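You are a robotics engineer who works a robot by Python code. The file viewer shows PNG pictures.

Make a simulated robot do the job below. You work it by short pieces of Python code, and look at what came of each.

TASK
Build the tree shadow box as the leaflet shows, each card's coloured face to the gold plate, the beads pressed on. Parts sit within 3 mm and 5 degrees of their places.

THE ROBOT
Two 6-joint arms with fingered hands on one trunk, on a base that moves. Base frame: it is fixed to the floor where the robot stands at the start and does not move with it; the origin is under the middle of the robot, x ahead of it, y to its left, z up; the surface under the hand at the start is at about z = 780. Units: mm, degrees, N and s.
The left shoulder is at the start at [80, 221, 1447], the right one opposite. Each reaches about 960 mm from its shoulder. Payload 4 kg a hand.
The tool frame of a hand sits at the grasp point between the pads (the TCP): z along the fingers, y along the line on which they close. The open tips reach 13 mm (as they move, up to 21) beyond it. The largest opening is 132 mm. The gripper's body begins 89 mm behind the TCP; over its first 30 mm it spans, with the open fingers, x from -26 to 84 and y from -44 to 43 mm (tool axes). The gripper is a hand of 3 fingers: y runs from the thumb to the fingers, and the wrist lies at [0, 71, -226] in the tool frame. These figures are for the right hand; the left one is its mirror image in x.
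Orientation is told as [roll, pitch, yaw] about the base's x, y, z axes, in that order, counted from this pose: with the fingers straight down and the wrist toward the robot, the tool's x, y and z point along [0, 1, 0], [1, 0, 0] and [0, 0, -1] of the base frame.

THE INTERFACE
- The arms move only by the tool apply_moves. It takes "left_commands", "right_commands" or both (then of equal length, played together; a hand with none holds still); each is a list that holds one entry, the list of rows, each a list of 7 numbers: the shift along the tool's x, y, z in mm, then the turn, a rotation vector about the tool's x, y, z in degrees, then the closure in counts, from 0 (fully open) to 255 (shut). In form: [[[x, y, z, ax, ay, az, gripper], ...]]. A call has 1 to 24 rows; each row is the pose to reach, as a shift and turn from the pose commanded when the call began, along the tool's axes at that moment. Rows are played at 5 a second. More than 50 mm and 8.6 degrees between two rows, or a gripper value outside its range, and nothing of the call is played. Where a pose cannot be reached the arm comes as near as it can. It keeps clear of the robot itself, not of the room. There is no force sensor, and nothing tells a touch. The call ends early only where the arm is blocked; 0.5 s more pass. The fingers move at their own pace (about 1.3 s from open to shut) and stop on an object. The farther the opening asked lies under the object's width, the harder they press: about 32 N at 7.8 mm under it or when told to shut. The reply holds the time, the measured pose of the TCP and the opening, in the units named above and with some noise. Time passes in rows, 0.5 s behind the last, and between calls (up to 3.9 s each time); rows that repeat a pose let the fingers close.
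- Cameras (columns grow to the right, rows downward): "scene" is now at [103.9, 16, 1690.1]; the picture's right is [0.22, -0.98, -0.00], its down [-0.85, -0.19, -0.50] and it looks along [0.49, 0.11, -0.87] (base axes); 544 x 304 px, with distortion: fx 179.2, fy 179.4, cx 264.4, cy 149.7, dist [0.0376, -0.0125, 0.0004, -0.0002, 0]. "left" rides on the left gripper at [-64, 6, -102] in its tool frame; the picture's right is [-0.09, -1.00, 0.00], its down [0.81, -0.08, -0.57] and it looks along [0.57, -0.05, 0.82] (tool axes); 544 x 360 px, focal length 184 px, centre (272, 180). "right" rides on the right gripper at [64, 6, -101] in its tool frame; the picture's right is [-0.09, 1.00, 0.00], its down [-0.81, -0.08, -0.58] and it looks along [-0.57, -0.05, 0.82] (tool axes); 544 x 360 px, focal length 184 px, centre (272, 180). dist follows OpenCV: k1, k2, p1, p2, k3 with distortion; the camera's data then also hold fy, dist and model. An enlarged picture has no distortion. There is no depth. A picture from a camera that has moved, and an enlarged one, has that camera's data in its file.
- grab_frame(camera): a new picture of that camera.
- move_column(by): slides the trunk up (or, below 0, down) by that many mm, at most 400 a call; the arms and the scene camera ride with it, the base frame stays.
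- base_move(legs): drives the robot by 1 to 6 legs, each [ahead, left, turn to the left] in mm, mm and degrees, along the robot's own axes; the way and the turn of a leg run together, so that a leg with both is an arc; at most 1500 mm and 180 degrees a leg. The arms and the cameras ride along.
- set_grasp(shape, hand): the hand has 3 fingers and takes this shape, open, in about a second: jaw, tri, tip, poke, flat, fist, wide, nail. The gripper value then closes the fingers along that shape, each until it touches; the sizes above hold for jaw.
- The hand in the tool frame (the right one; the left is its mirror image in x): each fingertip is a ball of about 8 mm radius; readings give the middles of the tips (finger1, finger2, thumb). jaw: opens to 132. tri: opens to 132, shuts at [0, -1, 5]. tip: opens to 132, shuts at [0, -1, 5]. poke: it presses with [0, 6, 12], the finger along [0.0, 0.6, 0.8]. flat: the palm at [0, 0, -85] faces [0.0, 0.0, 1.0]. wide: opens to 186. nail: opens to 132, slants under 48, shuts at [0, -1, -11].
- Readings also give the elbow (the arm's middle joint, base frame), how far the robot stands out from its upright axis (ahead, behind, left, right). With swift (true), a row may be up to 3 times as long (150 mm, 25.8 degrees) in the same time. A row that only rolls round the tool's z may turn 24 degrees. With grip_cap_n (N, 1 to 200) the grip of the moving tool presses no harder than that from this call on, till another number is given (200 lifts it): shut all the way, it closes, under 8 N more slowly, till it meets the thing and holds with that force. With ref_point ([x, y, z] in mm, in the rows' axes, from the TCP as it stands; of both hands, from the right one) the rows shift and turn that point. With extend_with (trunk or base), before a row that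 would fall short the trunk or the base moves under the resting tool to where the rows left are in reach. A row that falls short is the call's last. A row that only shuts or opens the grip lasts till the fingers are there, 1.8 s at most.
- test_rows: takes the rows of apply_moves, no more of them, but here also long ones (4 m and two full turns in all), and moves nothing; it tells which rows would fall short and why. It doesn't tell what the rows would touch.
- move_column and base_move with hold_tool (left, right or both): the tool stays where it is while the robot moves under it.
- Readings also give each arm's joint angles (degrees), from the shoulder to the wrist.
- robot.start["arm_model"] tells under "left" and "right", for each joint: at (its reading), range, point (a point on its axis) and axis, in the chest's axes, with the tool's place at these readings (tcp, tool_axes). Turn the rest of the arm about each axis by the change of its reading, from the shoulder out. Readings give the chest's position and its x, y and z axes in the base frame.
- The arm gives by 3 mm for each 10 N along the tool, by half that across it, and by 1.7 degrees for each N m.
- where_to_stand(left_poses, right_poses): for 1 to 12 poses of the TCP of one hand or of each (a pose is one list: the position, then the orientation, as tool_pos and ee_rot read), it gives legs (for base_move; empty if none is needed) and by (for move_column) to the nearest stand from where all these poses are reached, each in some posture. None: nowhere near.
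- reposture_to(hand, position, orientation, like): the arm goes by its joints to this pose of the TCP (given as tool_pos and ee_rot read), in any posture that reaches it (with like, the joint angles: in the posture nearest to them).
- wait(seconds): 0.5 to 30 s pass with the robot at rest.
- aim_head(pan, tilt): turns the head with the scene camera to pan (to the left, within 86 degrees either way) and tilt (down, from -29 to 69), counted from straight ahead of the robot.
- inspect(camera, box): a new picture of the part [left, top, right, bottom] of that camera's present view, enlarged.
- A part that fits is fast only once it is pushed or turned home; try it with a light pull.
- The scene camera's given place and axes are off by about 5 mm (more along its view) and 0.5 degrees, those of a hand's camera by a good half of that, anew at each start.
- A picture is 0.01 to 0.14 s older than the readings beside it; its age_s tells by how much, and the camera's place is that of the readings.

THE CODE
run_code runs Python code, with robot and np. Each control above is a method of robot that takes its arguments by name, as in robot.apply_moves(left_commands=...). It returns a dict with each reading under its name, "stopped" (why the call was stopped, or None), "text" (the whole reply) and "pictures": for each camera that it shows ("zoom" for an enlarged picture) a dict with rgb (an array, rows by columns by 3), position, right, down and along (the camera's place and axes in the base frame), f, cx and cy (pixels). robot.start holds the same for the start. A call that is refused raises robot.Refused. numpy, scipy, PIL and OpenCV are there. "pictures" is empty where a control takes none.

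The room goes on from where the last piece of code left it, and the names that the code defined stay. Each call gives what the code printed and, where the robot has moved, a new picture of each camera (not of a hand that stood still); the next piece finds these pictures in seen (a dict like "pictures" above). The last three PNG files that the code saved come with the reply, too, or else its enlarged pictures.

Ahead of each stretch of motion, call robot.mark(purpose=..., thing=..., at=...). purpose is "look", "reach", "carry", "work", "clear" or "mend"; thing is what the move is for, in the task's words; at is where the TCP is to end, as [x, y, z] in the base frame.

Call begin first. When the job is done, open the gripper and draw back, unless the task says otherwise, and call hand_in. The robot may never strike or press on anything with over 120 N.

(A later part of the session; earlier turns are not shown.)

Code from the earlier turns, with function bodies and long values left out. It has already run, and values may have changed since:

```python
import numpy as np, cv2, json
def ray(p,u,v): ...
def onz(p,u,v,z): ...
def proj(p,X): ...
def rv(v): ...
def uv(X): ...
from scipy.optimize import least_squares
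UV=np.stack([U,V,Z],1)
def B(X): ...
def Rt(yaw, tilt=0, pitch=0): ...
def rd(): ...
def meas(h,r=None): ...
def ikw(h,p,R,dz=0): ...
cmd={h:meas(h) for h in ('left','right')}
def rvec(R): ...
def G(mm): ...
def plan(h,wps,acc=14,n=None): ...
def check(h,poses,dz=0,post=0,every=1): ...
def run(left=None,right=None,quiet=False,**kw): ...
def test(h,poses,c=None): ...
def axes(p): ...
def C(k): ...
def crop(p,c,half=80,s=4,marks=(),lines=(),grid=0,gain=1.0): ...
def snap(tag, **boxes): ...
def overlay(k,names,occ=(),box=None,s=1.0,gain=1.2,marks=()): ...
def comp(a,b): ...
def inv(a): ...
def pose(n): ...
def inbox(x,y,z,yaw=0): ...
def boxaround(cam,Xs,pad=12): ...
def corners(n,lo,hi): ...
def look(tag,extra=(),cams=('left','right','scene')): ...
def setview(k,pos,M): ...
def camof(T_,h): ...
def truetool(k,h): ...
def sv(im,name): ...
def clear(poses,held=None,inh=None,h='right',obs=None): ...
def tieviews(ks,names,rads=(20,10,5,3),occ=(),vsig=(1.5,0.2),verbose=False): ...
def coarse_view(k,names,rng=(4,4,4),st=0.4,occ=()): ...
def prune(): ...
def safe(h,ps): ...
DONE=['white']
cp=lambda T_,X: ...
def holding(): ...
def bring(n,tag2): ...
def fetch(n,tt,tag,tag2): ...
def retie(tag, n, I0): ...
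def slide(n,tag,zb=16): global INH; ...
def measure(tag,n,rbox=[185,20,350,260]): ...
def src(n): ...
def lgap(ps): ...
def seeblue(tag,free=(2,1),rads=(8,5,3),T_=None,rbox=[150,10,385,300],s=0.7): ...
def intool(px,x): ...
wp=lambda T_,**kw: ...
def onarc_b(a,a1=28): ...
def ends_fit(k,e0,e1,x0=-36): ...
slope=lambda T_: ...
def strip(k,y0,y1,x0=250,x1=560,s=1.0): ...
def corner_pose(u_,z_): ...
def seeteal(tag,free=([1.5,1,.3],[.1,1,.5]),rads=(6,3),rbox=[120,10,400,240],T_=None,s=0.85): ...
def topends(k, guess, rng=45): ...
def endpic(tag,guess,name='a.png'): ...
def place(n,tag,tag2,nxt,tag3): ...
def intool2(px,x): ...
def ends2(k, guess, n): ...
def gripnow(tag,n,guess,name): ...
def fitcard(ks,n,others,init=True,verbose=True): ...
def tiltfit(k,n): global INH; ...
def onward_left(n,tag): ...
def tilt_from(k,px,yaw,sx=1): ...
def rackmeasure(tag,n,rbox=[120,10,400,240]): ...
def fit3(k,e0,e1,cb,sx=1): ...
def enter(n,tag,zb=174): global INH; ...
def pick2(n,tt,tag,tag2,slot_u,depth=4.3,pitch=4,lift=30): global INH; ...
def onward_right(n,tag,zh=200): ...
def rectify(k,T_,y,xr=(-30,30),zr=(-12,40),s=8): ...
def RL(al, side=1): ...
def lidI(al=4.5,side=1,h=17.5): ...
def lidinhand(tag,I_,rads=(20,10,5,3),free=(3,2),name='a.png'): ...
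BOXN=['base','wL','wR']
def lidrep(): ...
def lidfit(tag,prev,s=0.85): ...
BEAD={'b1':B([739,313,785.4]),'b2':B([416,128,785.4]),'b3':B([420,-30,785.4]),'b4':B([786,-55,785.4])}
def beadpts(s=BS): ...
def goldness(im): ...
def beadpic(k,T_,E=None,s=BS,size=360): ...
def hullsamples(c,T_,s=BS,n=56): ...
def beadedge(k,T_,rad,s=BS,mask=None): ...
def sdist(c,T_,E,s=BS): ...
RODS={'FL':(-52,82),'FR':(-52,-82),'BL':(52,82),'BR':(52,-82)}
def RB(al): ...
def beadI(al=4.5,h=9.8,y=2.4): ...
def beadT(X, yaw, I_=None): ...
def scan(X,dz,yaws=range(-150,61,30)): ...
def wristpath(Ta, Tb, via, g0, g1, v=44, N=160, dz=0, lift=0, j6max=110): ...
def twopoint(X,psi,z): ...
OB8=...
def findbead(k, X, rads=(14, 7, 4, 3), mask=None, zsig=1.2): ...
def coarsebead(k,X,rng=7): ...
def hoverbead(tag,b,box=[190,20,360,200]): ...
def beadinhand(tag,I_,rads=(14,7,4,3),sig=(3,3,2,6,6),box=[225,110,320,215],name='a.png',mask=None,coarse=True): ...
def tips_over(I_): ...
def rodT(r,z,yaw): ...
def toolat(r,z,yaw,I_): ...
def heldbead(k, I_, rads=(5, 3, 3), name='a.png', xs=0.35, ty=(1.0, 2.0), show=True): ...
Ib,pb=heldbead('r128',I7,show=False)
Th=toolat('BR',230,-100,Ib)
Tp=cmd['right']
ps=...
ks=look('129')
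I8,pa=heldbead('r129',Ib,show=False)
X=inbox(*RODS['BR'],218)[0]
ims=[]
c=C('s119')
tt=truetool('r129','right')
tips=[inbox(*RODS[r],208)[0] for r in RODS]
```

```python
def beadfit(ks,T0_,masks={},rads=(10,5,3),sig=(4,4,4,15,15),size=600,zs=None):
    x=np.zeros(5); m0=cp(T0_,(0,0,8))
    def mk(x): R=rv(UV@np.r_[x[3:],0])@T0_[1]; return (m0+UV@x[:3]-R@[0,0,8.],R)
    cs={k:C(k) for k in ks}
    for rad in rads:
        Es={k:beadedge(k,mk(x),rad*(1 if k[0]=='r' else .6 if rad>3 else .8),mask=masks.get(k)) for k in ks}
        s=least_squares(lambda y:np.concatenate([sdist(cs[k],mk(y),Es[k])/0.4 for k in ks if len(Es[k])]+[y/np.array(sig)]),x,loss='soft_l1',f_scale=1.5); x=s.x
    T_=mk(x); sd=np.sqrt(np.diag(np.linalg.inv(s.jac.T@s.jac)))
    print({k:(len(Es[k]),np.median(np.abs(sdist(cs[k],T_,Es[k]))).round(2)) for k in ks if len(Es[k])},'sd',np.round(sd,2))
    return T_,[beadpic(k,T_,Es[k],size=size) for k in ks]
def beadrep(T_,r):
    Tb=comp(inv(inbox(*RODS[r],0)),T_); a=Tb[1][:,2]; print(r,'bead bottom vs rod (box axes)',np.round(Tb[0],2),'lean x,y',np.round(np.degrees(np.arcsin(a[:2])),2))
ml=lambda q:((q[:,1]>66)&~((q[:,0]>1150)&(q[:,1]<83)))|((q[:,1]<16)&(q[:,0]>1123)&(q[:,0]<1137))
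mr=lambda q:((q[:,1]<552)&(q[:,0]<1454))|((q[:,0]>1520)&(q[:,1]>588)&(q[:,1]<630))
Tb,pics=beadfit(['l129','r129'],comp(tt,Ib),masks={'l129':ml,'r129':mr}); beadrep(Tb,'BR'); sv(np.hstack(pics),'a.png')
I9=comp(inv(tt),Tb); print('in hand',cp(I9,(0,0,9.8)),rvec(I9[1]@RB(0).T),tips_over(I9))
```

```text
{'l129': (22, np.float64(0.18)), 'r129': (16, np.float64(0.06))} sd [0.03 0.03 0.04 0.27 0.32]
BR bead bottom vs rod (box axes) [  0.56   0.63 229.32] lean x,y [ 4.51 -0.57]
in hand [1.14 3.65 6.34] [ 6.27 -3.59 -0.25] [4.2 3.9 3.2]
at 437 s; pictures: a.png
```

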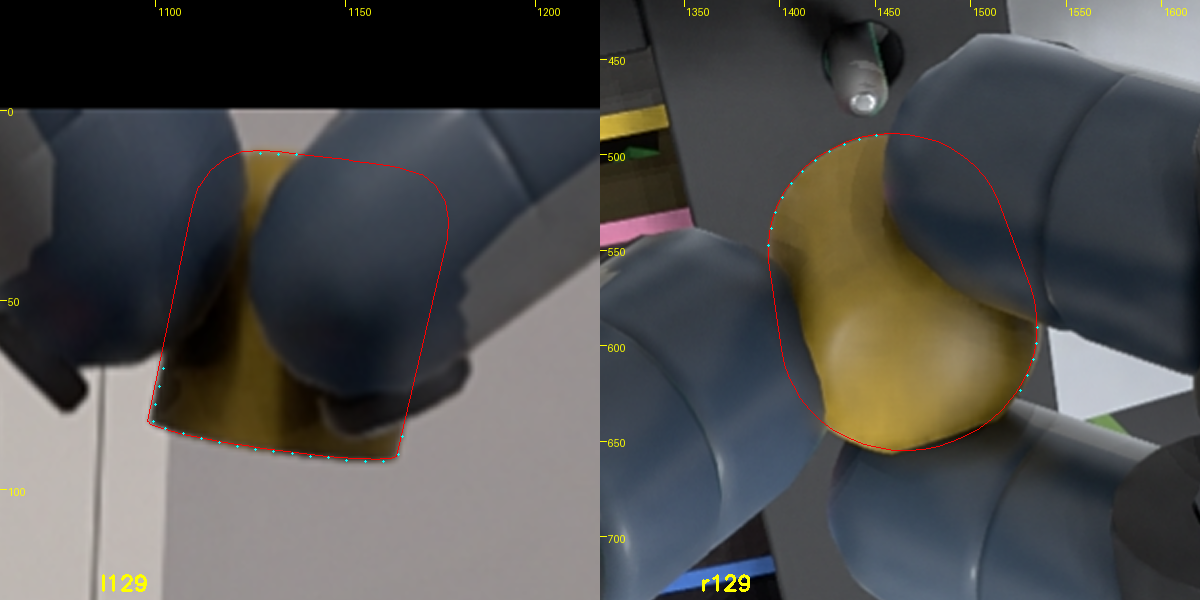

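```python
def beadgoal(Tb,r,z,off=(0,0),lean=1.0):
    # the command that takes the bead, seen at Tb, upright over the rod
    a=Tb[1][:,2]; w=np.cross(a,[0,0,1.]); R=rv(np.degrees(np.arcsin(np.linalg.norm(w)))*w/np.linalg.norm(w)*lean)
    X=inbox(RODS[r][0]+off[0],RODS[r][1]+off[1],z)[0]; p,Rc=cmd['right']
    return (X+R@(p-Tb[0]),R@Rc)
def beadlook(tag,r,T0_,prev,masks=None,rads=(8,4,3)):
    prune(); Xs=corners('base',(-75,-100,0),(75,100,245)); snap(tag,left=boxaround('left',Xs),right=boxaround('right',Xs+[cp(cmd['right'],(x,y,z)) for x in (-14,14) for y in (-14,18) for z in (-5,18)]))
    kl,kr='l'+tag,'r'+tag
    c=C('l'+prev); setview(kl,c['position'],axes(c)); tieviews([kl],BOXN+['lid'],occ=DONE,rads=(5,3),vsig=(1.8,0.15))
    setview(kr,*camof(meas('right'),'right')); coarse_view(kr,['lid'],rng=(5,5,3),st=0.5); tieviews([kr],BOXN+['lid'],occ=DONE,rads=(6,4,3),vsig=(3,0.3),verbose=True)
    tt=truetool(kr,'right'); print('true tool off',UV.T@(tt[0]-cmd['right'][0]),'left cam moved',UV.T@(C(kl)['position']-c['position'])); return tt
Tg=beadgoal(Tb,'BR',211.5)
ps=plan('right',[wp(Tg,v=9)],acc=6); print(len(ps)); check('right',ps[-1:]); safe('right',ps)
run(right=ps); print(rd()['right_fingertips'])
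tt=beadlook('130','BR',None,'129')
Tb0=comp(tt,I9); sv(np.hstack([beadpic(k,Tb0,size=700) for k in ('l130','r130')]),'a.png'); beadrep(Tb0,'BR')
```

```text
5
0 [ 512  600 1026] tilt 7 wrist [ 489  557 1258] low 1013 d 523 ([-25, 28, 99, 14, -95, 154], 18.1)
right uv [ 514.78  601.52 1026.6 ] err [3.07 1.35 0.42] rot err [-0.33  0.28 -0.1 ] open 6.5 q [-25.1  28.2  98.2  13.7 -95.  153.7]
t 438.9 chest z 1399.0 stopped None
[[12.1, 10.8, 5.4], [-12.1, 5.6, 3.6], [0.0, -10.2, 3.3]]
r130/base n=19 in=14 med=0.78 | r130/wL n=53 in=43 med=0.51 | r130/wR n=51 in=45 med=0.17 | r130/lid n=81 in=69 med=0.45
r130 [ 1.    1.72  0.85 -0.02 -0.07  0.03]
true tool off [0.89 0.68 1.24] left cam moved [-0.05 -0.03  0.01]
BR bead bottom vs rod (box axes) [  0.68  -0.23 211.67] lean x,y [0.22 0.07]
at 439 s; pictures: scene, right, a.png
```

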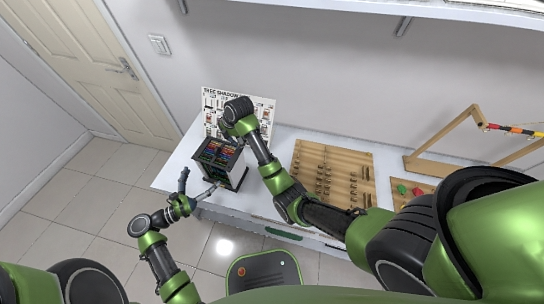

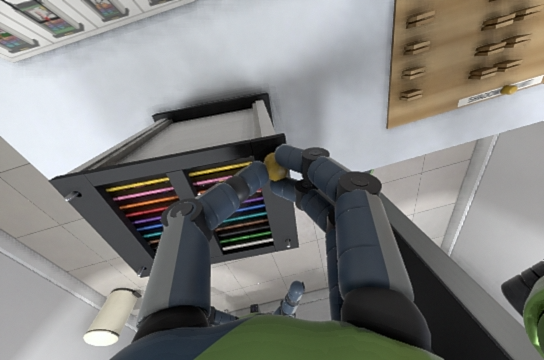

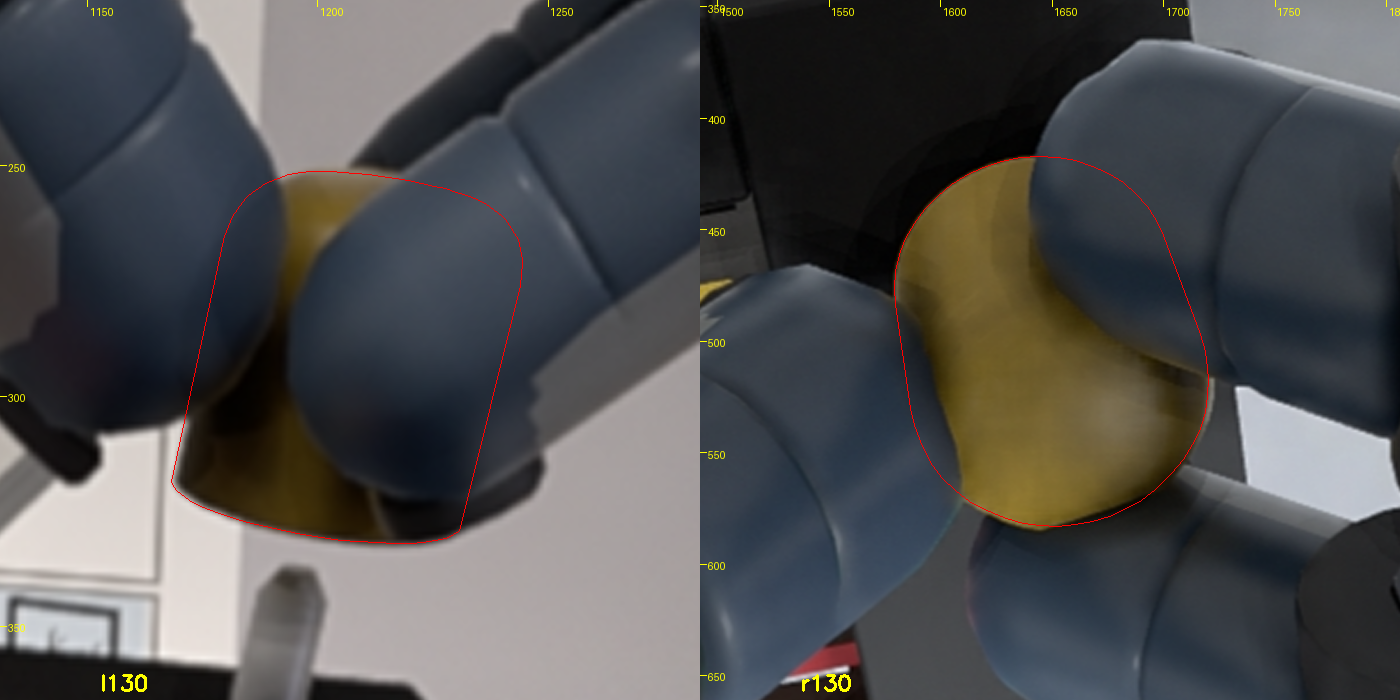

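```python
def fmask(k,tt,Tb_,pad=1.2):
    # leave out outline points that a fingertip, its link or its nail hides
    c=C(k); ft=np.array(rd()['right_fingertips']); S=[]
    for i,f in enumerate(ft):
        dv=np.array([0,-0.55,-0.83]) if i==2 else np.array([0,0.8,-0.6]); nl=np.array([0,-0.83,0.55]) if i==2 else np.array([0,0.6,0.8])
        S+=[(f+dv*t,8.) for t in (0,5,10,15)]+[(f+nl*8.5-dv*t+[x,0,0],1.5) for t in (-3,0,3,5.5) for x in (-3,0,3)]
    X=np.array([cp(tt,s[0]) for s in S]); rr=np.array([s[1] for s in S])+pad; o=c['position']; db=np.linalg.norm(cp(Tb_,(0,0,8))-o); keep=np.linalg.norm(X-o,axis=1)<db+3
    X,rr=X[keep],rr[keep]
    def m(q):
        D=np.array([ray(c,p) for p in q]); D/=np.linalg.norm(D,axis=1)[:,None]; V=X-o; t=D@V.T; d2=(V**2).sum(1)[None]-t*t
        return (d2>rr**2).all(1)
    return m
print(ray(C('l130'),(100,100)))
Tb,pics=beadfit(['l130','r130'],Tb0,masks={k:fmask(k,tt,Tb0) for k in ('l130','r130')},rads=(5,3),sig=(2,2,2,5,5)); beadrep(Tb,'BR'); sv(np.hstack(pics),'a.png')
I10=comp(inv(tt),Tb); print('in hand',cp(I10,(0,0,9.8)),rvec(I10[1]@RB(0).T),tips_over(I10))
for k in ('l130',): print(proj(C(k),inbox(*RODS['BR'],208)[0]))
```

```text
Traceback (most recent call last):
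  File "code258", line 13, in <module>
    print(ray(C('l130'),(100,100)))
          ~~~^^^^^^^^^^^^^^^^^^^^^
TypeError: ray() missing 1 required positional argument: 'v'
at 439 s; pictures: none, as the robot has not moved
```

```python
def fmask(k,tt,Tb_,pad=1.2):
    # leave out outline points that a fingertip, its link or its nail hides
    c=C(k); ft=np.array(rd()['right_fingertips']); S=[]
    for i,f in enumerate(ft):
        dv=np.array([0,-0.55,-0.83]) if i==2 else np.array([0,0.8,-0.6]); nl=np.array([0,-0.83,0.55]) if i==2 else np.array([0,0.6,0.8])
        S+=[(f+dv*t,8.) for t in (0,5,10,15)]+[(f+nl*8.5-dv*t+[x,0,0],1.5) for t in (-3,0,3,5.5) for x in (-3,0,3)]
    X=np.array([cp(tt,s[0]) for s in S]); rr=np.array([s[1] for s in S])+pad; o=c['position']; db=np.linalg.norm(cp(Tb_,(0,0,8))-o); keep=np.linalg.norm(X-o,axis=1)<db+3
    X,rr=X[keep],rr[keep]
    def m(q):
        D=c['along']+(q[:,:1]-c['cx'])/c['f']*c['right']+(q[:,1:]-c['cy'])/c['f']*c['down']; D/=np.linalg.norm(D,axis=1)[:,None]; V=X-o; t=D@V.T; d2=(V**2).sum(1)[None]-t*t
        return (d2>rr**2).all(1)
    return m
Tb,pics=beadfit(['l130','r130'],Tb0,masks={k:fmask(k,tt,Tb0) for k in ('l130','r130')},rads=(5,3),sig=(2,2,2,5,5)); beadrep(Tb,'BR'); sv(np.hstack(pics),'a.png')
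I10=comp(inv(tt),Tb); print('in hand',cp(I10,(0,0,9.8)),rvec(I10[1]@RB(0).T),tips_over(I10))
for k in ('l130',): print(proj(C(k),inbox(*RODS['BR'],208)[0]))
```

```text
{'l130': (16, np.float64(0.41)), 'r130': (18, np.float64(0.18))} sd [0.03 0.02 0.04 0.33 0.37]
BR bead bottom vs rod (box axes) [  0.82  -0.1  211.79] lean x,y [-0.78 -0.27]
in hand [1.11 3.6  6.2 ] [ 6.67 -2.62 -0.19] [3.9 4.  3. ]
[[1195.88  338.74]]
at 439 s; pictures: a.png
```

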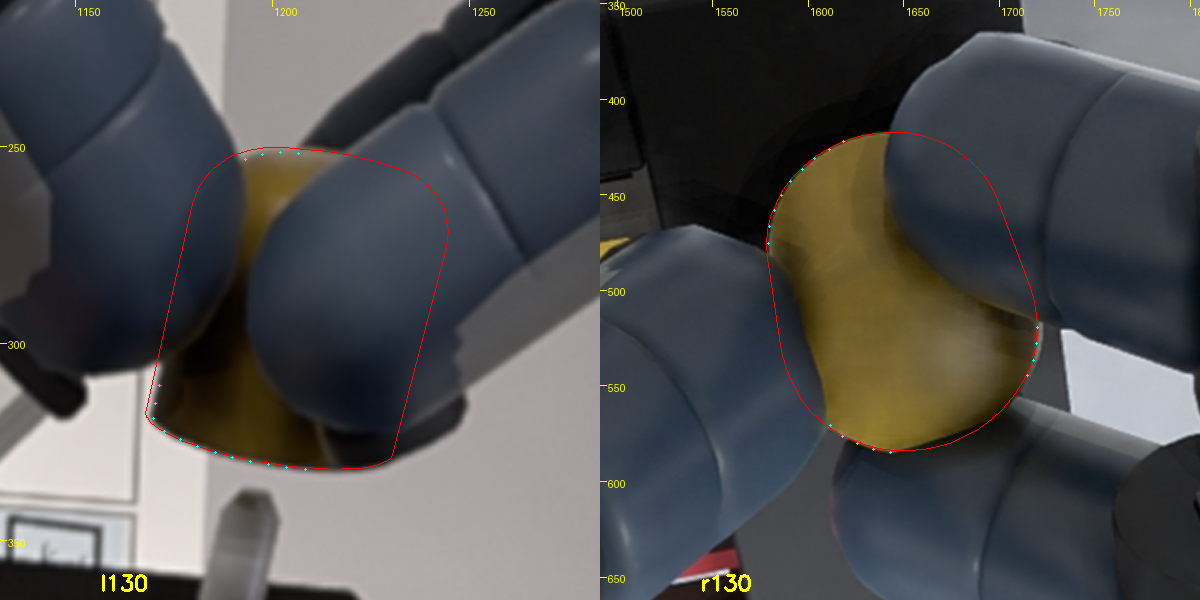

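```python
T1=beadgoal(Tb,'BR',210,off=(-0.15,0.3),lean=0.4); T2=beadgoal(Tb,'BR',203.5,off=(-0.15,0.3),lean=0.4)
ps=plan('right',[wp(T1,v=3,r=1),wp(T2,v=3)],acc=3); print(len(ps)); safe('right',ps)
run(right=ps); print(rd()['right_fingertips'])
tt=beadlook('131','BR',None,'130'); Tb0=comp(tt,I10)
Tb,pics=beadfit(['l131','r131'],Tb0,masks={k:fmask(k,tt,Tb0) for k in ('l131','r131')},rads=(8,5,3),sig=(2,2,2,5,5)); beadrep(Tb,'BR'); sv(np.hstack(pics),'a.png')
I11=comp(inv(tt),Tb); print('in hand',cp(I11,(0,0,9.8)),rvec(I11[1]@RB(0).T),tips_over(I11))
```

```text
4
right uv [ 514.73  602.54 1019.2 ] err [3.85 1.84 1.31] rot err [-0.26 -0.04 -0.1 ] open 6.5 q [-25.2  27.7  97.6  13.7 -94.  153.6]
t 439.9 chest z 1399.0 stopped None
[[12.1, 10.8, 5.4], [-12.1, 5.6, 3.6], [0.0, -10.2, 3.3]]
r131/base n=19 in=12 med=0.65 | r131/wL n=52 in=41 med=0.52 | r131/wR n=52 in=45 med=0.24 | r131/lid n=82 in=64 med=0.48
r131 [ 1.36  1.18  0.45 -0.12 -0.    0.13]
true tool off [1.45 0.75 1.78] left cam moved [ 0.13 -0.   -0.03]
{'l131': (17, np.float64(0.69)), 'r131': (18, np.float64(0.32))} sd [0.03 0.02 0.04 0.33 0.39]
BR bead bottom vs rod (box axes) [  0.68   0.33 203.99] lean x,y [-3.1  -1.21]
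in hand [0.93 3.88 6.3 ] [ 7.82 -0.33 -0.02] [3.7 4.6 2.9]
at 440 s; pictures: scene, right, a.png
```

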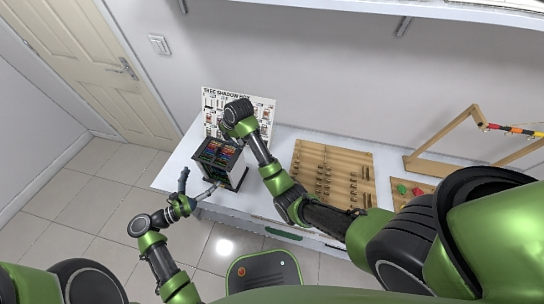

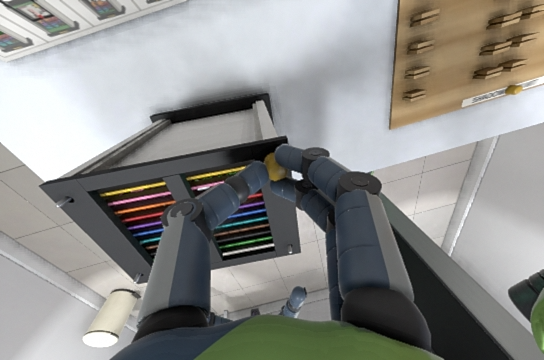

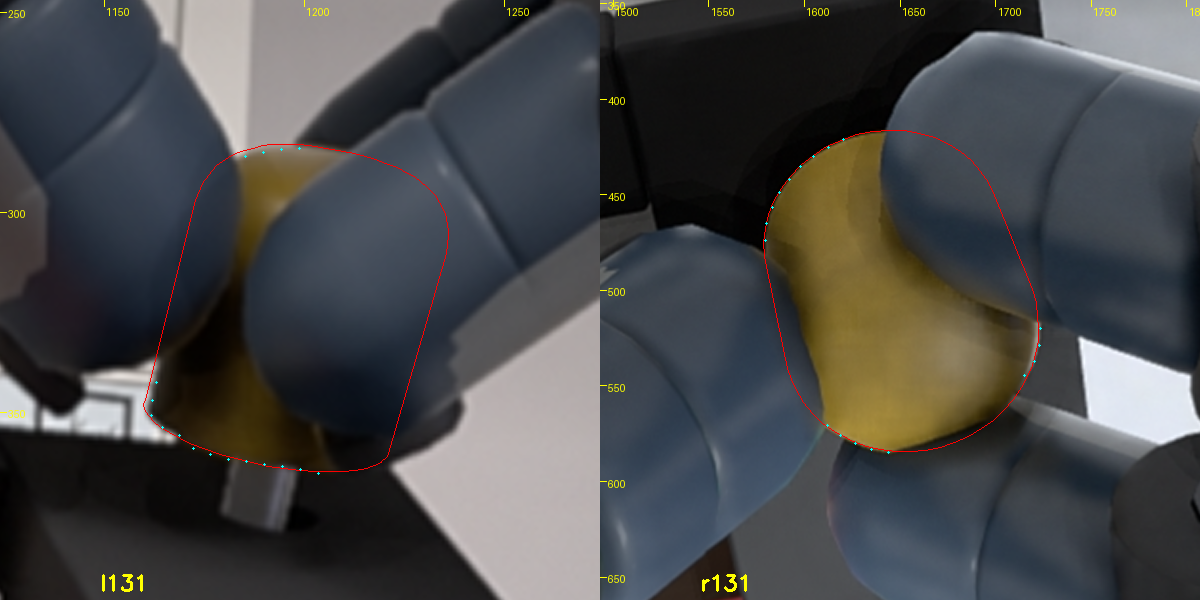

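```python
T2=beadgoal(Tb,'BR',196.1,off=(0.1,0.3),lean=0.0)
robot.mark(purpose='work',thing='bead',at=[float(x) for x in T2[0]])
ps=plan('right',[wp(T2,v=3)],acc=3); print(len(ps)); safe('right',ps)
run(right=ps); print(rd()['right_fingertips'])
tt=beadlook('132','BR',None,'131'); Tb0=comp(tt,I10)
Tb,pics=beadfit(['l132','r132'],Tb0,masks={k:fmask(k,tt,Tb0) for k in ('l132','r132')},rads=(12,8,5,3),sig=(2,2,3,3,3)); beadrep(Tb,'BR')
I12=comp(inv(tt),Tb); print('in hand',cp(I12,(0,0,9.8)),rvec(I12[1]@RB(0).T),tips_over(I12))
c=C('l132'); q=proj(c,inbox(*RODS['BR'],203)[0])[0]
sv(np.vstack([np.hstack(pics),cv2.resize(crop(c,q,(100,50),6,grid=20,gain=2.0),(1200,600))]),'a.png')
```

```text
5
right uv [ 514.48  602.68 1012.9 ] err [4.18 1.95 2.89] rot err [-0.1  -0.27 -0.18] open 6.7 q [-25.2  27.4  97.1  13.6 -93.  153.3]
t 441.1 chest z 1399.2 stopped None
[[12.2, 12.0, 4.9], [-12.1, 5.6, 3.6], [-0.2, -9.1, 3.5]]
r132/base n=19 in=12 med=0.81 | r132/wL n=51 in=41 med=0.46 | r132/wR n=52 in=44 med=0.28 | r132/lid n=83 in=67 med=0.49
r132 [ 1.02  1.03  0.23 -0.08 -0.    0.14]
true tool off [2.21 1.03 4.42] left cam moved [-0.15 -0.5   0.15]
{'l132': (16, np.float64(0.4)), 'r132': (17, np.float64(0.21))} sd [0.03 0.02 0.03 0.33 0.32]
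BR bead bottom vs rod (box axes) [  0.65   0.06 199.35] lean x,y [-3.18 -0.42]
in hand [0.8  4.44 5.73] [ 6.9  -0.3  -0.06] [3.6 4.  2.4]
at 441 s; pictures: scene, right, a.png
```

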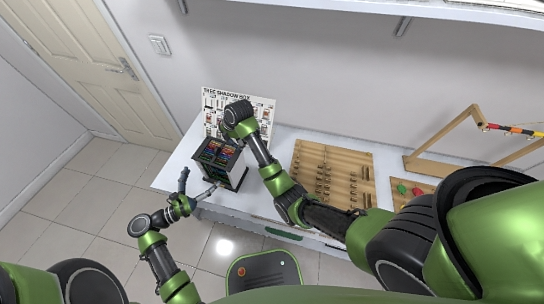

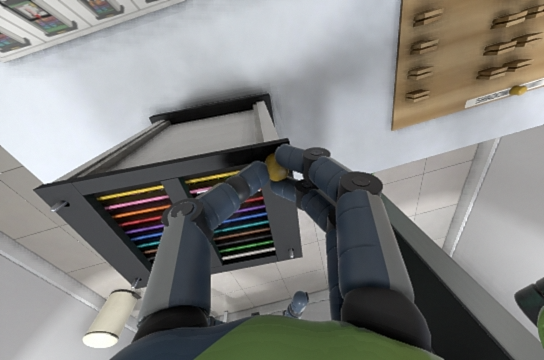

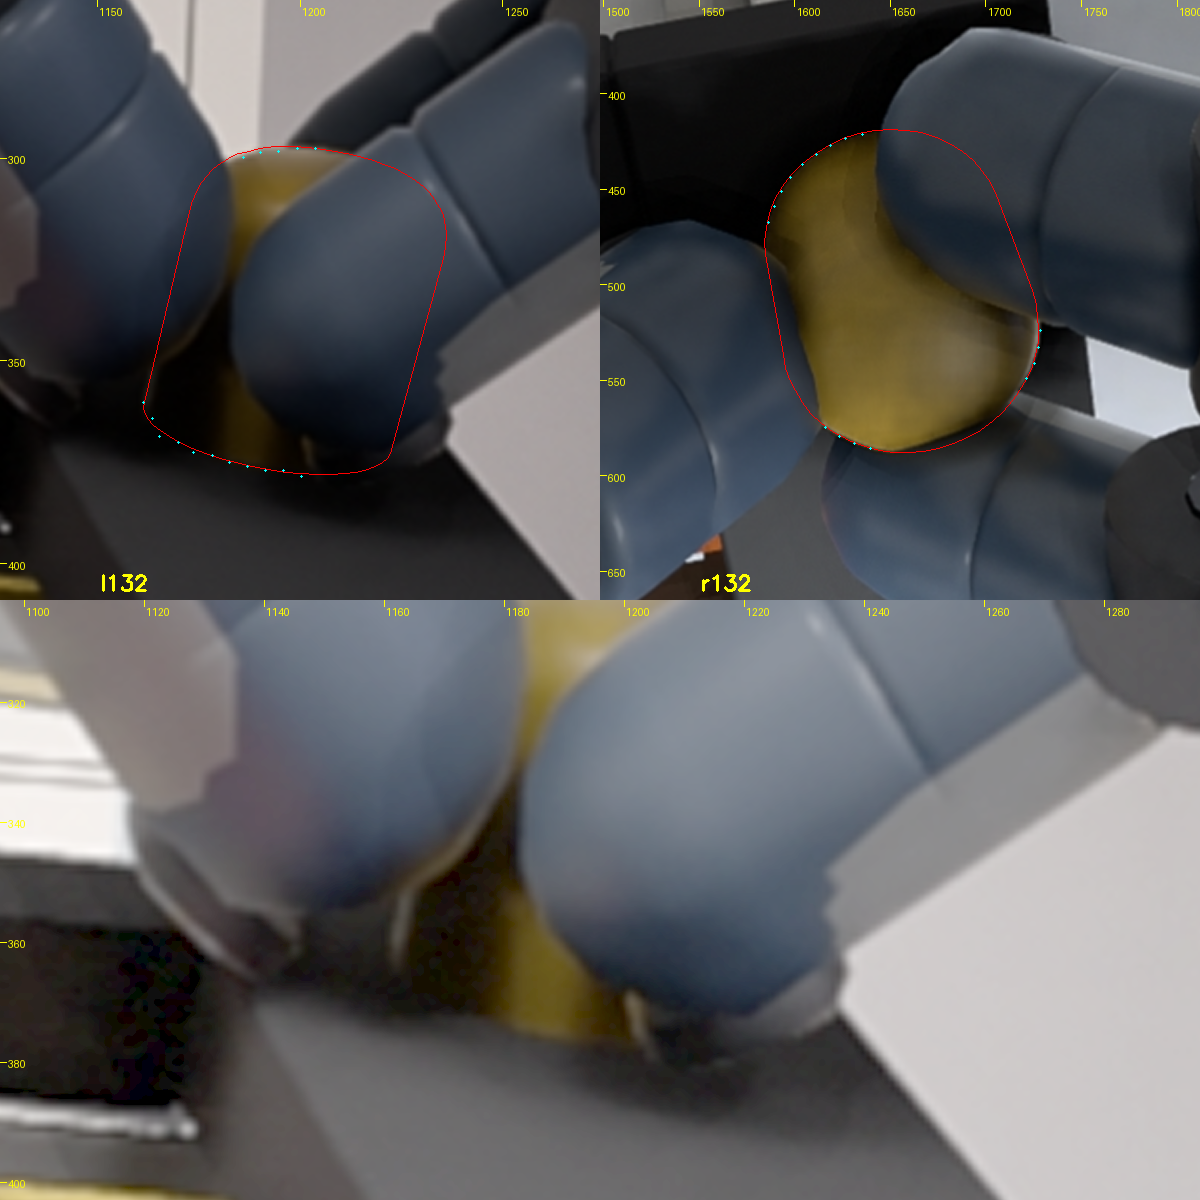

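```python
for z0 in (198.6,):
    T0_=inbox(*RODS['BR'],z0); T0_=(T0_[0],T0_[1])
    Tz,pics=beadfit(['l132','r132'],T0_,masks={k:fmask(k,tt,T0_) for k in ('l132','r132')},rads=(6,4,3),sig=(.5,.5,3,.02,.02)); beadrep(Tz,'BR')
c=C('l132'); Tbx=inv(pose('base'))
for q in ((1141,366),(1206,380),(1216,380)): print(q,np.round(cp(Tbx,onz(c,*q,inbox(0,0,198.6)[0][2])),1))
print([np.round(cp(Tbx,cp(tt,f)),1) for f in rd()['right_fingertips']])
c=C('r132'); q=proj(c,inbox(*RODS['BR'],203)[0])[0]
sv(np.vstack([np.hstack(pics),cv2.resize(crop(c,q+[-20,-20],(200,100),3,grid=20,gain=2.2),(1200,600))]),'a.png')
```

```text
{'l132': (16, np.float64(0.24)), 'r132': (17, np.float64(0.67))} sd [0.03 0.03 0.03 0.02 0.02]
BR bead bottom vs rod (box axes) [  0.24   0.19 199.2 ] lean x,y [-0. -0.]
(1141, 366) [ 51.5 -68.5 198.6]
(1206, 380) [ 44.5 -84.  198.6]
(1216, 380) [ 45.3 -86.8 198.6]
[array([ 62.9, -90.1, 211.5]), array([ 39.1, -82.1, 210.6]), array([ 51.9, -68.3, 209.8])]
at 441 s; pictures: a.png
```

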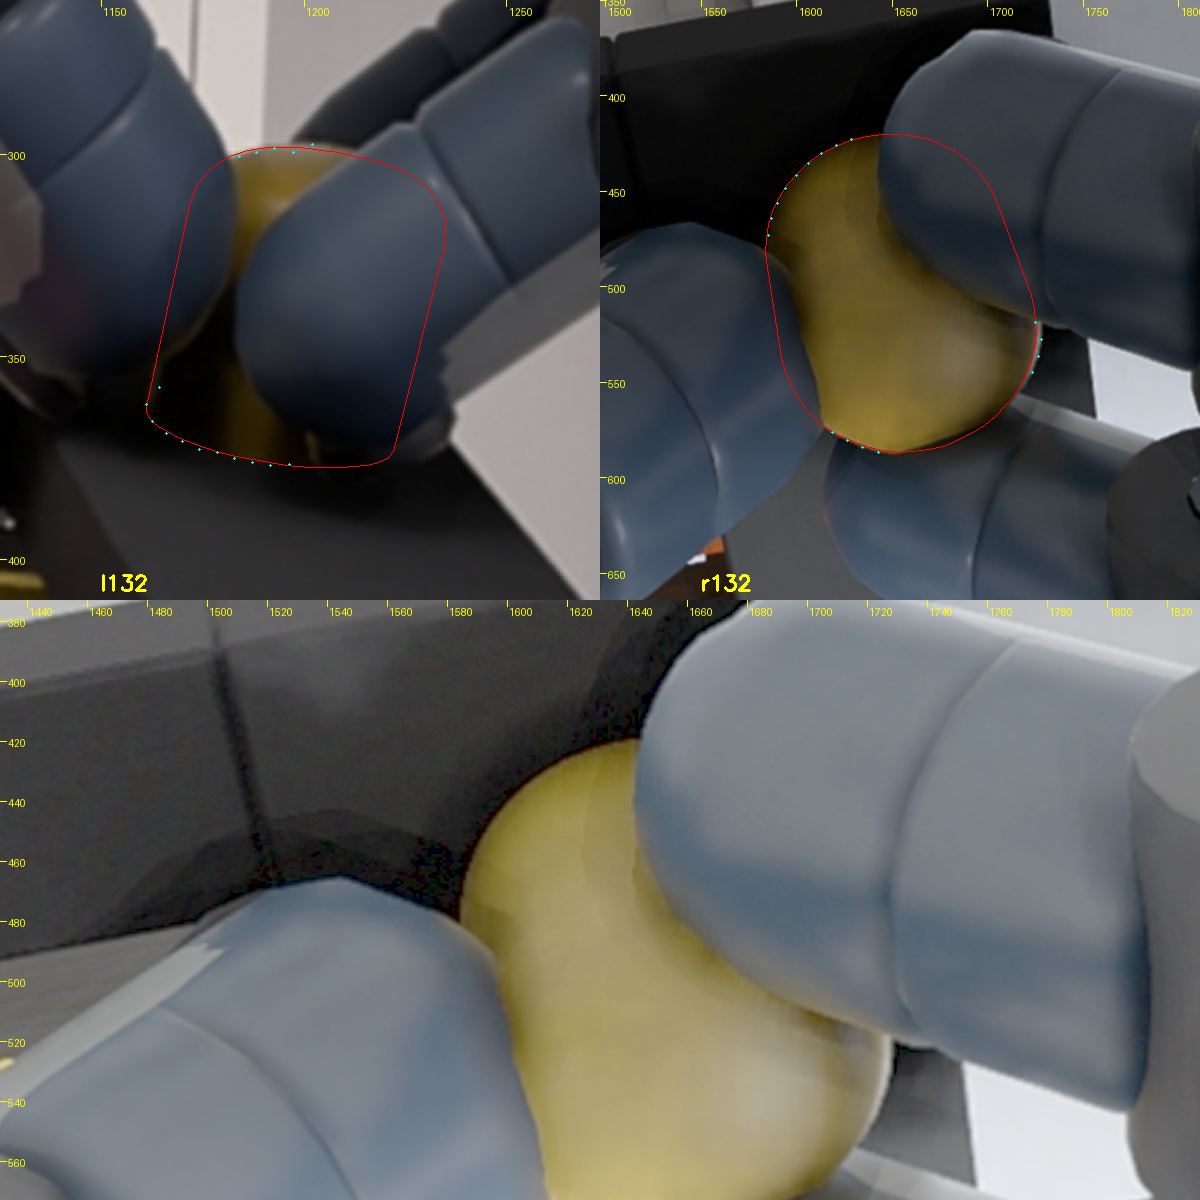

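```python
p_,R_=cmd['right']; T3=(p_+B([-0.5,0,-3.0]),R_)
ps=plan('right',[wp(T3,v=3)],acc=3); print(len(ps))
run(right=ps); print(rd()['right_fingertips'])
tt=beadlook('133','BR',None,'132'); Tb0=comp(tt,I12)
T0_=inbox(*RODS['BR'],199)
Tz,pics=beadfit(['l133','r133'],T0_,masks={k:fmask(k,tt,T0_) for k in ('l133','r133')},rads=(6,4,3),sig=(.5,.5,3,.02,.02)); beadrep(Tz,'BR')
Tb,pics=beadfit(['l133','r133'],Tz,masks={k:fmask(k,tt,T0_) for k in ('l133','r133')},rads=(4,3),sig=(2,2,3,3,3)); beadrep(Tb,'BR')
I13=comp(inv(tt),Tb); print('in hand',cp(I13,(0,0,9.8)),rvec(I13[1]@RB(0).T),tips_over(I13))
c=C('l133'); q=proj(c,inbox(*RODS['BR'],203)[0])[0]
sv(np.vstack([np.hstack(pics),cv2.resize(crop(c,q,(100,50),6,grid=20,gain=2.0),(1200,600))]),'a.png')
```

```text
2
right uv [ 514.36  602.75 1012.5 ] err [4.56 2.02 5.49] rot err [ 0.02 -0.19 -0.29] open 7.0 q [-25.3  27.3  97.1  13.5 -92.8 153.3]
t 441.7 chest z 1399.2 stopped None
[[12.4, 11.5, 4.7], [-12.1, 5.6, 3.6], [-0.2, -9.1, 3.5]]
r133/base n=19 in=12 med=0.64 | r133/wL n=51 in=42 med=0.46 | r133/wR n=52 in=44 med=0.38 | r133/lid n=81 in=67 med=0.58
r133 [ 1.12  0.99  1.43 -0.15 -0.07  0.07]
true tool off [2.66 1.11 6.96] left cam moved [ 0.11 -0.31  0.09]
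{'l133': (16, np.float64(0.26)), 'r133': (15, np.float64(0.51))} sd [0.03 0.03 0.03 0.02 0.02]
BR bead bottom vs rod (box axes) [  0.26   0.2  199.18] lean x,y [-0.  0.]
{'l133': (17, np.float64(0.5)), 'r133': (15, np.float64(0.25))} sd [0.03 0.03 0.03 0.32 0.36]
BR bead bottom vs rod (box axes) [  0.64   0.07 199.34] lean x,y [-3.1  -0.66]
in hand [0.89 4.6  5.29] [ 7.05 -0.31 -3.51] [3.3 3.5 1.9]
at 442 s; pictures: scene, a.png
```

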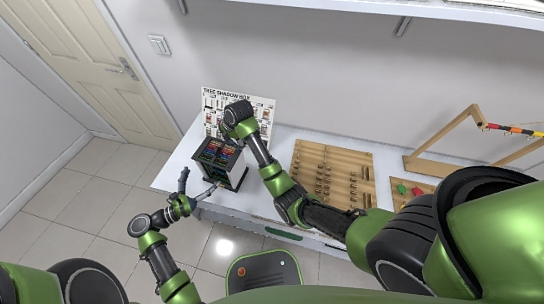

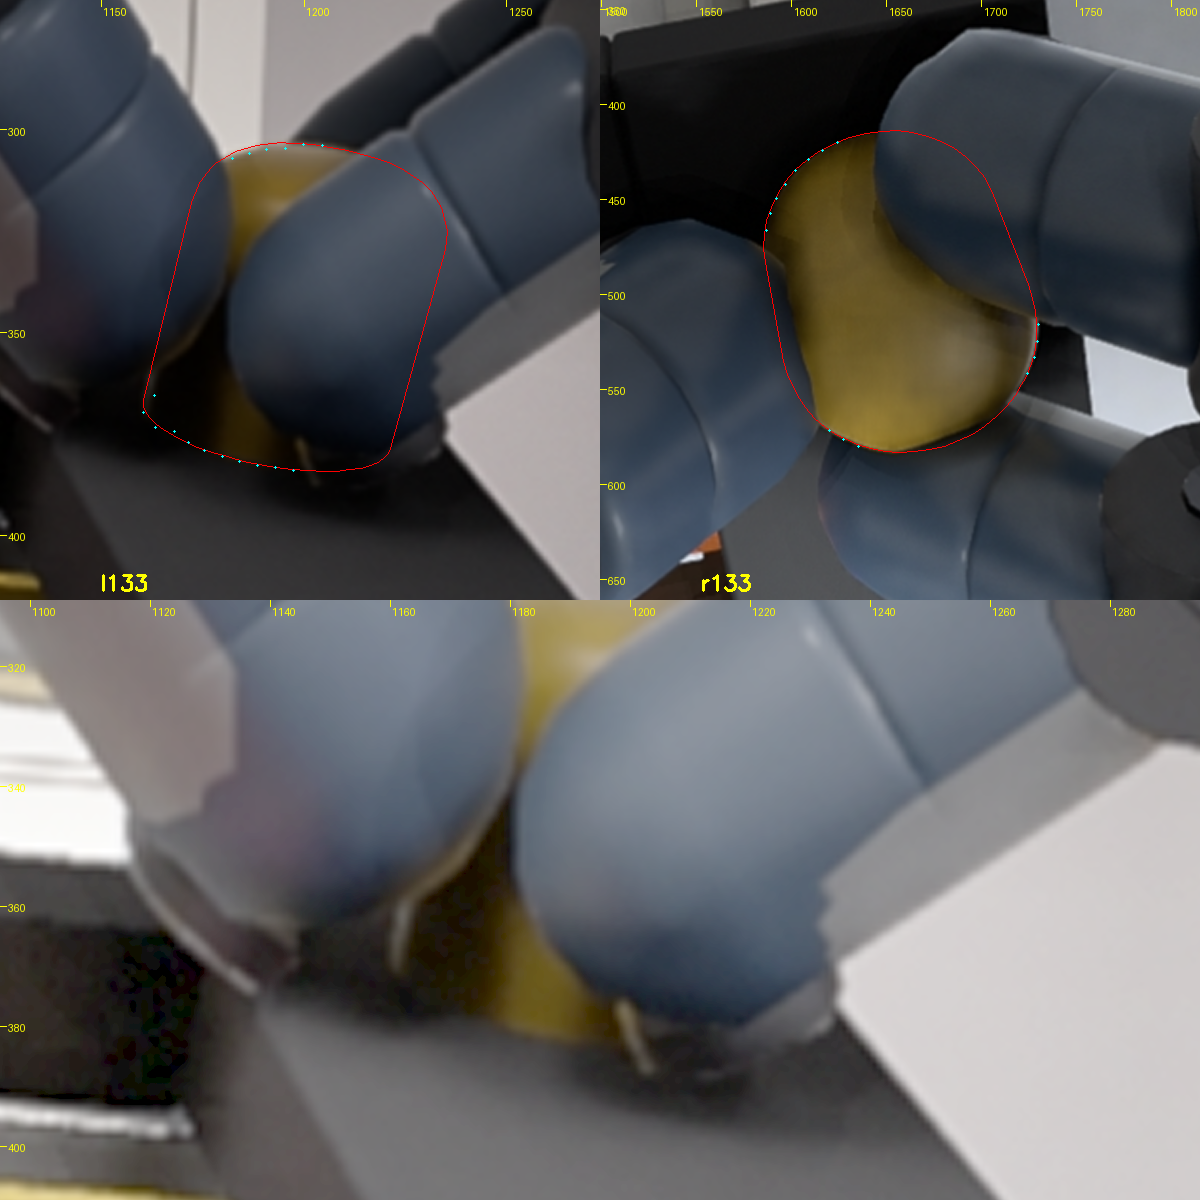

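```python
p_,R_=cmd['right']; T3=(p_+B([1.0,0,8.5]),R_)
robot.mark(purpose='work',thing='bead',at=[float(x) for x in T3[0]])
ps=plan('right',[wp(T3,v=3)],acc=3); print(len(ps))
run(right=ps,grip_cap_n=2); print(rd()['right_fingertips'])
tt=beadlook('134','BR',None,'133')
T0_=inbox(*RODS['BR'],199.5)
Tz,pics=beadfit(['l134','r134'],T0_,masks={k:fmask(k,tt,T0_) for k in ('l134','r134')},rads=(14,8,4,3),sig=(.5,.5,3,.02,.02)); beadrep(Tz,'BR')
Tb,pics=beadfit(['l134','r134'],Tz,masks={k:fmask(k,tt,Tz) for k in ('l134','r134')},rads=(4,3),sig=(2,2,3,3,3)); beadrep(Tb,'BR')
I13=comp(inv(tt),Tb); print('in hand',cp(I13,(0,0,9.8)),rvec(I13[1]@RB(0).T),tips_over(I13))
c=C('l134'); q=proj(c,inbox(*RODS['BR'],203)[0])[0]
sv(np.vstack([np.hstack(pics),cv2.resize(crop(c,q,(100,50),6,grid=20,gain=2.0),(1200,600))]),'a.png')
```

```text
5
right uv [ 514.26  603.14 1016.5 ] err [3.46 2.41 0.99] rot err [-0.26 -0.04 -0.1 ] open 5.6 q [-25.2  27.5  97.4  13.7 -93.4 153.4]
t 443.2 chest z 1398.9 stopped None
[[12.2, 13.0, 6.2], [-11.4, 8.0, 4.5], [0.1, -12.4, 4.0]]
r134/base n=19 in=13 med=0.76 | r134/wL n=51 in=37 med=0.49 | r134/wR n=52 in=46 med=0.36 | r134/lid n=81 in=67 med=0.48
r134 [ 0.93  1.71 -0.32 -0.17  0.02  0.12]
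true tool off [1.65 0.95 0.53] left cam moved [-0.02  0.71 -0.08]
{'l134': (26, np.float64(0.33)), 'r134': (24, np.float64(0.51))} sd [0.02 0.02 0.02 0.02 0.02]
BR bead bottom vs rod (box axes) [  0.48  -0.05 199.24] lean x,y [-0.   -0.01]
{'l134': (27, np.float64(0.58)), 'r134': (23, np.float64(0.21))} sd [0.03 0.02 0.03 0.2  0.37]
BR bead bottom vs rod (box axes) [  0.66   0.05 199.33] lean x,y [-2.22 -1.26]
in hand [0.94 4.3  7.36] [ 7.77 -0.99 -3.49] [4.4 4.9 2.9]
at 443 s; pictures: scene, a.png
```

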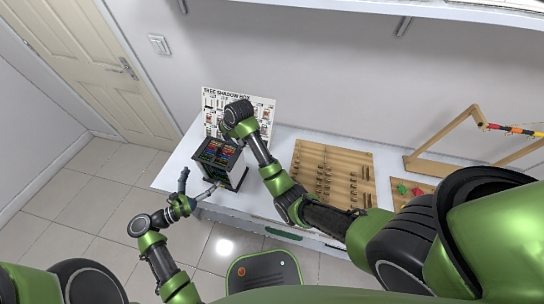

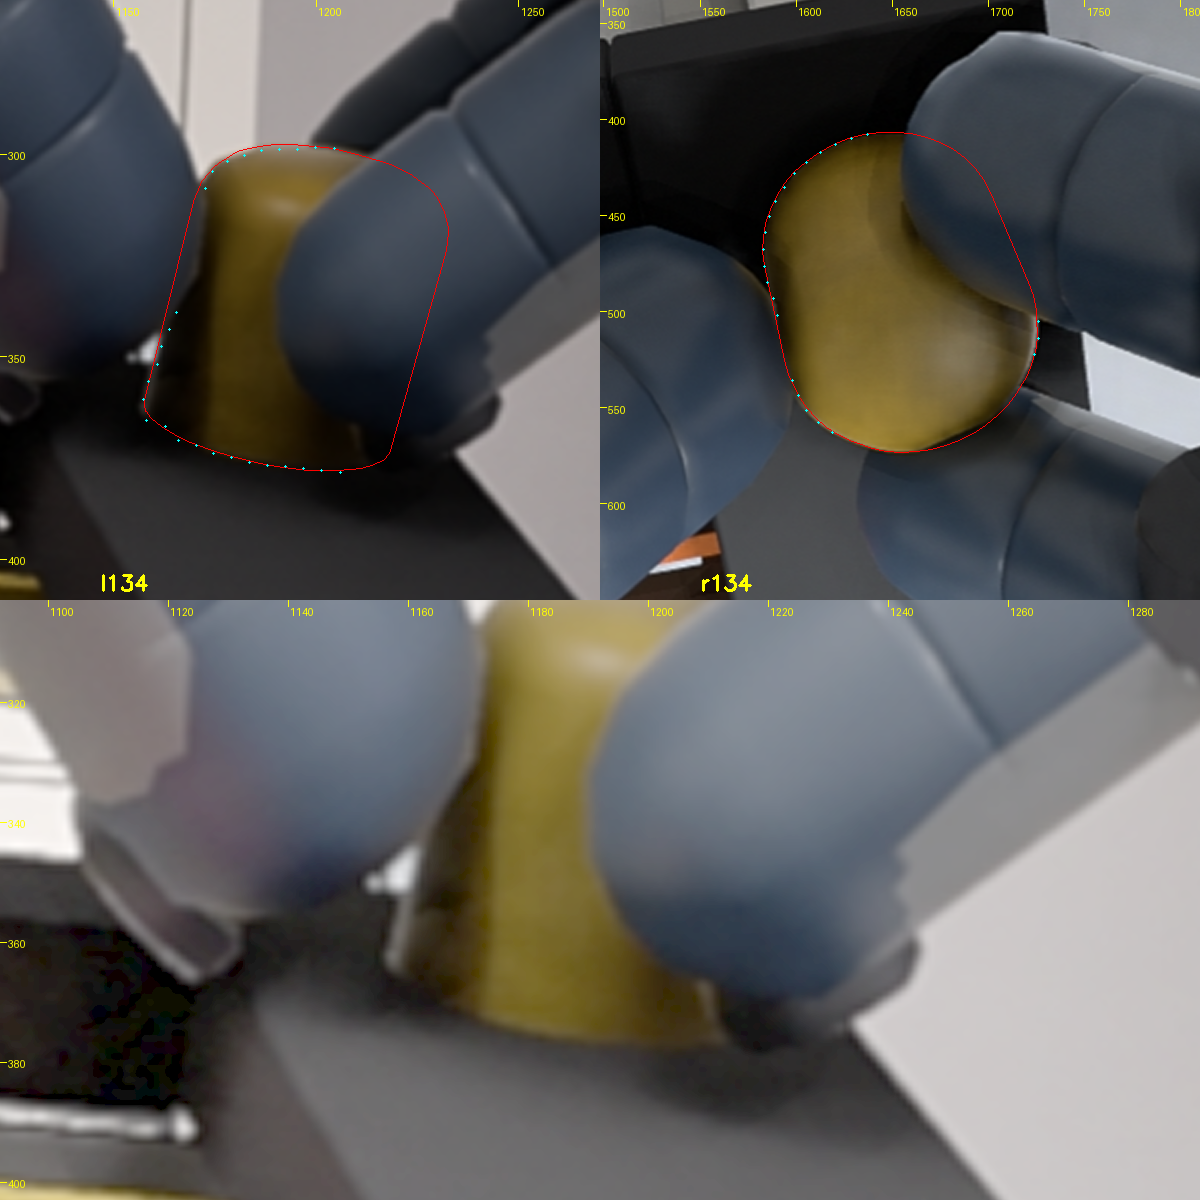

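```python
SEAT={'BR':Tb}
IB=beadI(al=4.5,h=9.8,y=2.4)
def grasp(b,yaw,up=0): t=comp(beadT(BEAD[b],yaw),inv(IB)); return (t[0]+[0,0,up],t[1])
for b in ('b2','b3','b4'):
    for yaw in (-100,-110,-120,-130,-150):
        s=ikw('right',*grasp(b,yaw),0); s2=ikw('right',*grasp(b,yaw,36),0); print(b,yaw,None if s[0] is None else np.round(s[0][0]),round(s[1]),None if s2[0] is None else np.round(s2[0][0]))
for r in RODS:
    for yaw in (-80,-95,-110):
        s=ikw('right',*toolat(r,222,yaw,IB),0); print(r,yaw,None if s[0] is None else np.round(s[0][0]),round(s[1]))
```

```text
b2 -100 [  45.  -19.  116.   36. -101.   85.] 447 [  45.  -19.  121.   36. -106.   89.]
b2 -110 [ 45. -21. 117.  36. -95.  93.] 442 [  45.  -21.  122.   36. -100.   96.]
b2 -120 [ 45. -22. 118.  35. -89. 101.] 437 [ 45. -22. 123.  35. -94. 104.]
b2 -130 [ 45. -24. 119.  33. -83. 109.] 433 [ 45. -23. 124.  33. -88. 113.]
b2 -150 [ 42. -26. 120.  27. -71. 128.] 425 [ 42. -26. 126.  26. -76. 131.]
b3 -100 [  70.   -5.  103.   32. -117.   64.] 506 [  70.   -5.  109.   33. -122.   68.]
b3 -110 [  71.   -6.  104.   34. -112.   72.] 501 [  71.   -6.  110.   35. -117.   76.]
b3 -120 [  72.   -8.  105.   35. -106.   80.] 495 [  72.   -7.  111.   36. -111.   84.]
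b3 -130 [  72.   -9.  107.   36. -101.   88.] 490 [  72.   -8.  112.   37. -106.   92.]
b3 -150 [ 72. -12. 109.  34. -89. 105.] 478 [ 72. -11. 115.  35. -94. 108.]
b4 -100 None 773 None
b4 -110 None 766 None
b4 -120 None 758 None
b4 -130 None 751 None
b4 -150 None 737 [ 48.  54.  19.  35. -55. 111.]
FL -80 [-39.  44.  71.  20. -86. 147.] 629
FL -95 [-40.  43.  73.  12. -83. 162.] 623
FL -110 [-41.  43.  74.   3. -81. 176.] 620
FR -80 [ -32.   23.  108.   24. -103.  148.] 482
FR -95 [ -33.   22.  110.   16. -100.  160.] 475
FR -110 [-35.  22. 111.   6. -98. 172.] 471
BL -80 [-30.  52.  55.  25. -82. 137.] 670
BL -95 [-31.  51.  59.  17. -78. 152.] 663
BL -110 [-32.  50.  60.   8. -76. 167.] 658
BR -80 [ -22.   30.   96.   29. -102.  139.] 535
BR -95 [-23.  29.  98.  21. -98. 151.] 526
BR -110 [-24.  28. 100.  12. -95. 163.] 520
at 443 s; pictures: none, as the robot has not moved
```

```python
Y2=-120; Th=grasp('b2',Y2,36); p_,R_=cmd['right']
ps=plan('right',[dict(p=p_+[0,0,1.5],g=G(24),v=2,r=1),dict(p=p_+[0,0,36],g=G(30),v=20,r=16),dict(p=B([520,470,1020]),R=Rt(-112,-4,5),g=G(34),v=44,r=70),dict(p=B([440,230,900]),R=Rt(-120,0,4.5),v=44,r=90),wp(Th,v=34)],acc=11)
print(len(ps)); check('right',ps); clear(ps[3:],obs=OB8); print(min(lgap(ps))); test('right',ps); print([round(132*(1-x[2]/255)) for x in ps])
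```

```text
18
0 [ 511  601 1019] tilt 7 wrist [ 490  557 1251] low 1005 d 526 ([-25, 27, 98, 14, -94, 154], 18.2)
1 [ 511  601 1033] tilt 7 wrist [ 490  557 1265] low 1018 d 523 ([-25, 28, 99, 14, -96, 154], 17.8)
2 [ 512  589 1048] tilt 6 wrist [ 491  542 1280] low 1034 d 509 ([-24, 28, 103, 15, -98, 155], 16.5)
3 [ 514  557 1041] tilt 3 wrist [ 494  499 1270] low 1028 d 483 ([-20, 24, 108, 18, -98, 156], 15.7)
4 [ 516  518 1031] tilt 1 wrist [ 497  445 1256] low 1018 d 454 ([-15, 18, 114, 22, -96, 157], 15.1)
5 [ 515  477 1019] tilt 4 wrist [ 494  395 1240] low 1004 d 430 ([-9, 13, 119, 25, -95, 156], 15.6)
6 [ 508  439 1003] tilt 6 wrist [ 485  352 1223] low 988 d 408 ([-5, 7, 123, 28, -93, 154], 17.5)
7 [497 402 986] tilt 6 wrist [ 470  316 1205] low 970 d 390 ([-1, 1, 127, 29, -92, 151], 20.3)
8 [485 366 968] tilt 5 wrist [ 455  281 1187] low 952 d 376 ([4, -4, 129, 31, -91, 147], 17.6)
9 [473 330 950] tilt 5 wrist [ 439  247 1169] low 934 d 366 ([9, -9, 131, 32, -89, 142], 15.7)
10 [461 294 932] tilt 5 wrist [ 424  214 1151] low 917 d 361 ([15, -14, 132, 35, -88, 136], 14.7)
11 [450 260 914] tilt 4 wrist [ 411  183 1134] low 899 d 362 ([22, -18, 132, 37, -88, 129], 14.9)
12 [440 228 896] tilt 3 wrist [ 401  156 1118] low 881 d 367 ([28, -20, 131, 38, -89, 123], 15.9)
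13 [431 198 878] tilt 1 wrist [ 394  132 1102] low 864 d 377 ([34, -22, 129, 38, -91, 117], 17.7)
14 [423 170 860] tilt 1 wrist [ 389  112 1088] low 848 d 388 ([39, -22, 127, 37, -92, 111], 19.8)
15 [417 149 847] tilt 3 wrist [ 387   98 1076] low 833 d 398 ([43, -22, 125, 36, -93, 107], 21.5)
16 [413 137 838] tilt 4 wrist [ 386   89 1069] low 825 d 405 ([45, -22, 124, 35, -94, 105], 21.0)
17 [412 132 835] tilt 5 wrist [ 385   86 1066] low 821 d 408 ([45, -22, 123, 35, -94, 104], 20.8)
{'lidtop': (27, 0), 'handle': (75, 0), 'rodRF': (99, 0), 'rodRB': (20, 0), 'leaf': (76, 1), 'holders': (23, 14)}
145
every row is in reach
right fingertips at the last pose, as now bent (base frame): [[432.0, 10.0, 833.0], [419.0, 30.0, 833.0], [441.0, 36.0, 833.0]]
[24, 27, 30, 31, 33, 33, 34, 34, 34, 34, 34, 34, 34, 34, 34, 34, 34, 34]
at 443 s; pictures: scene
```

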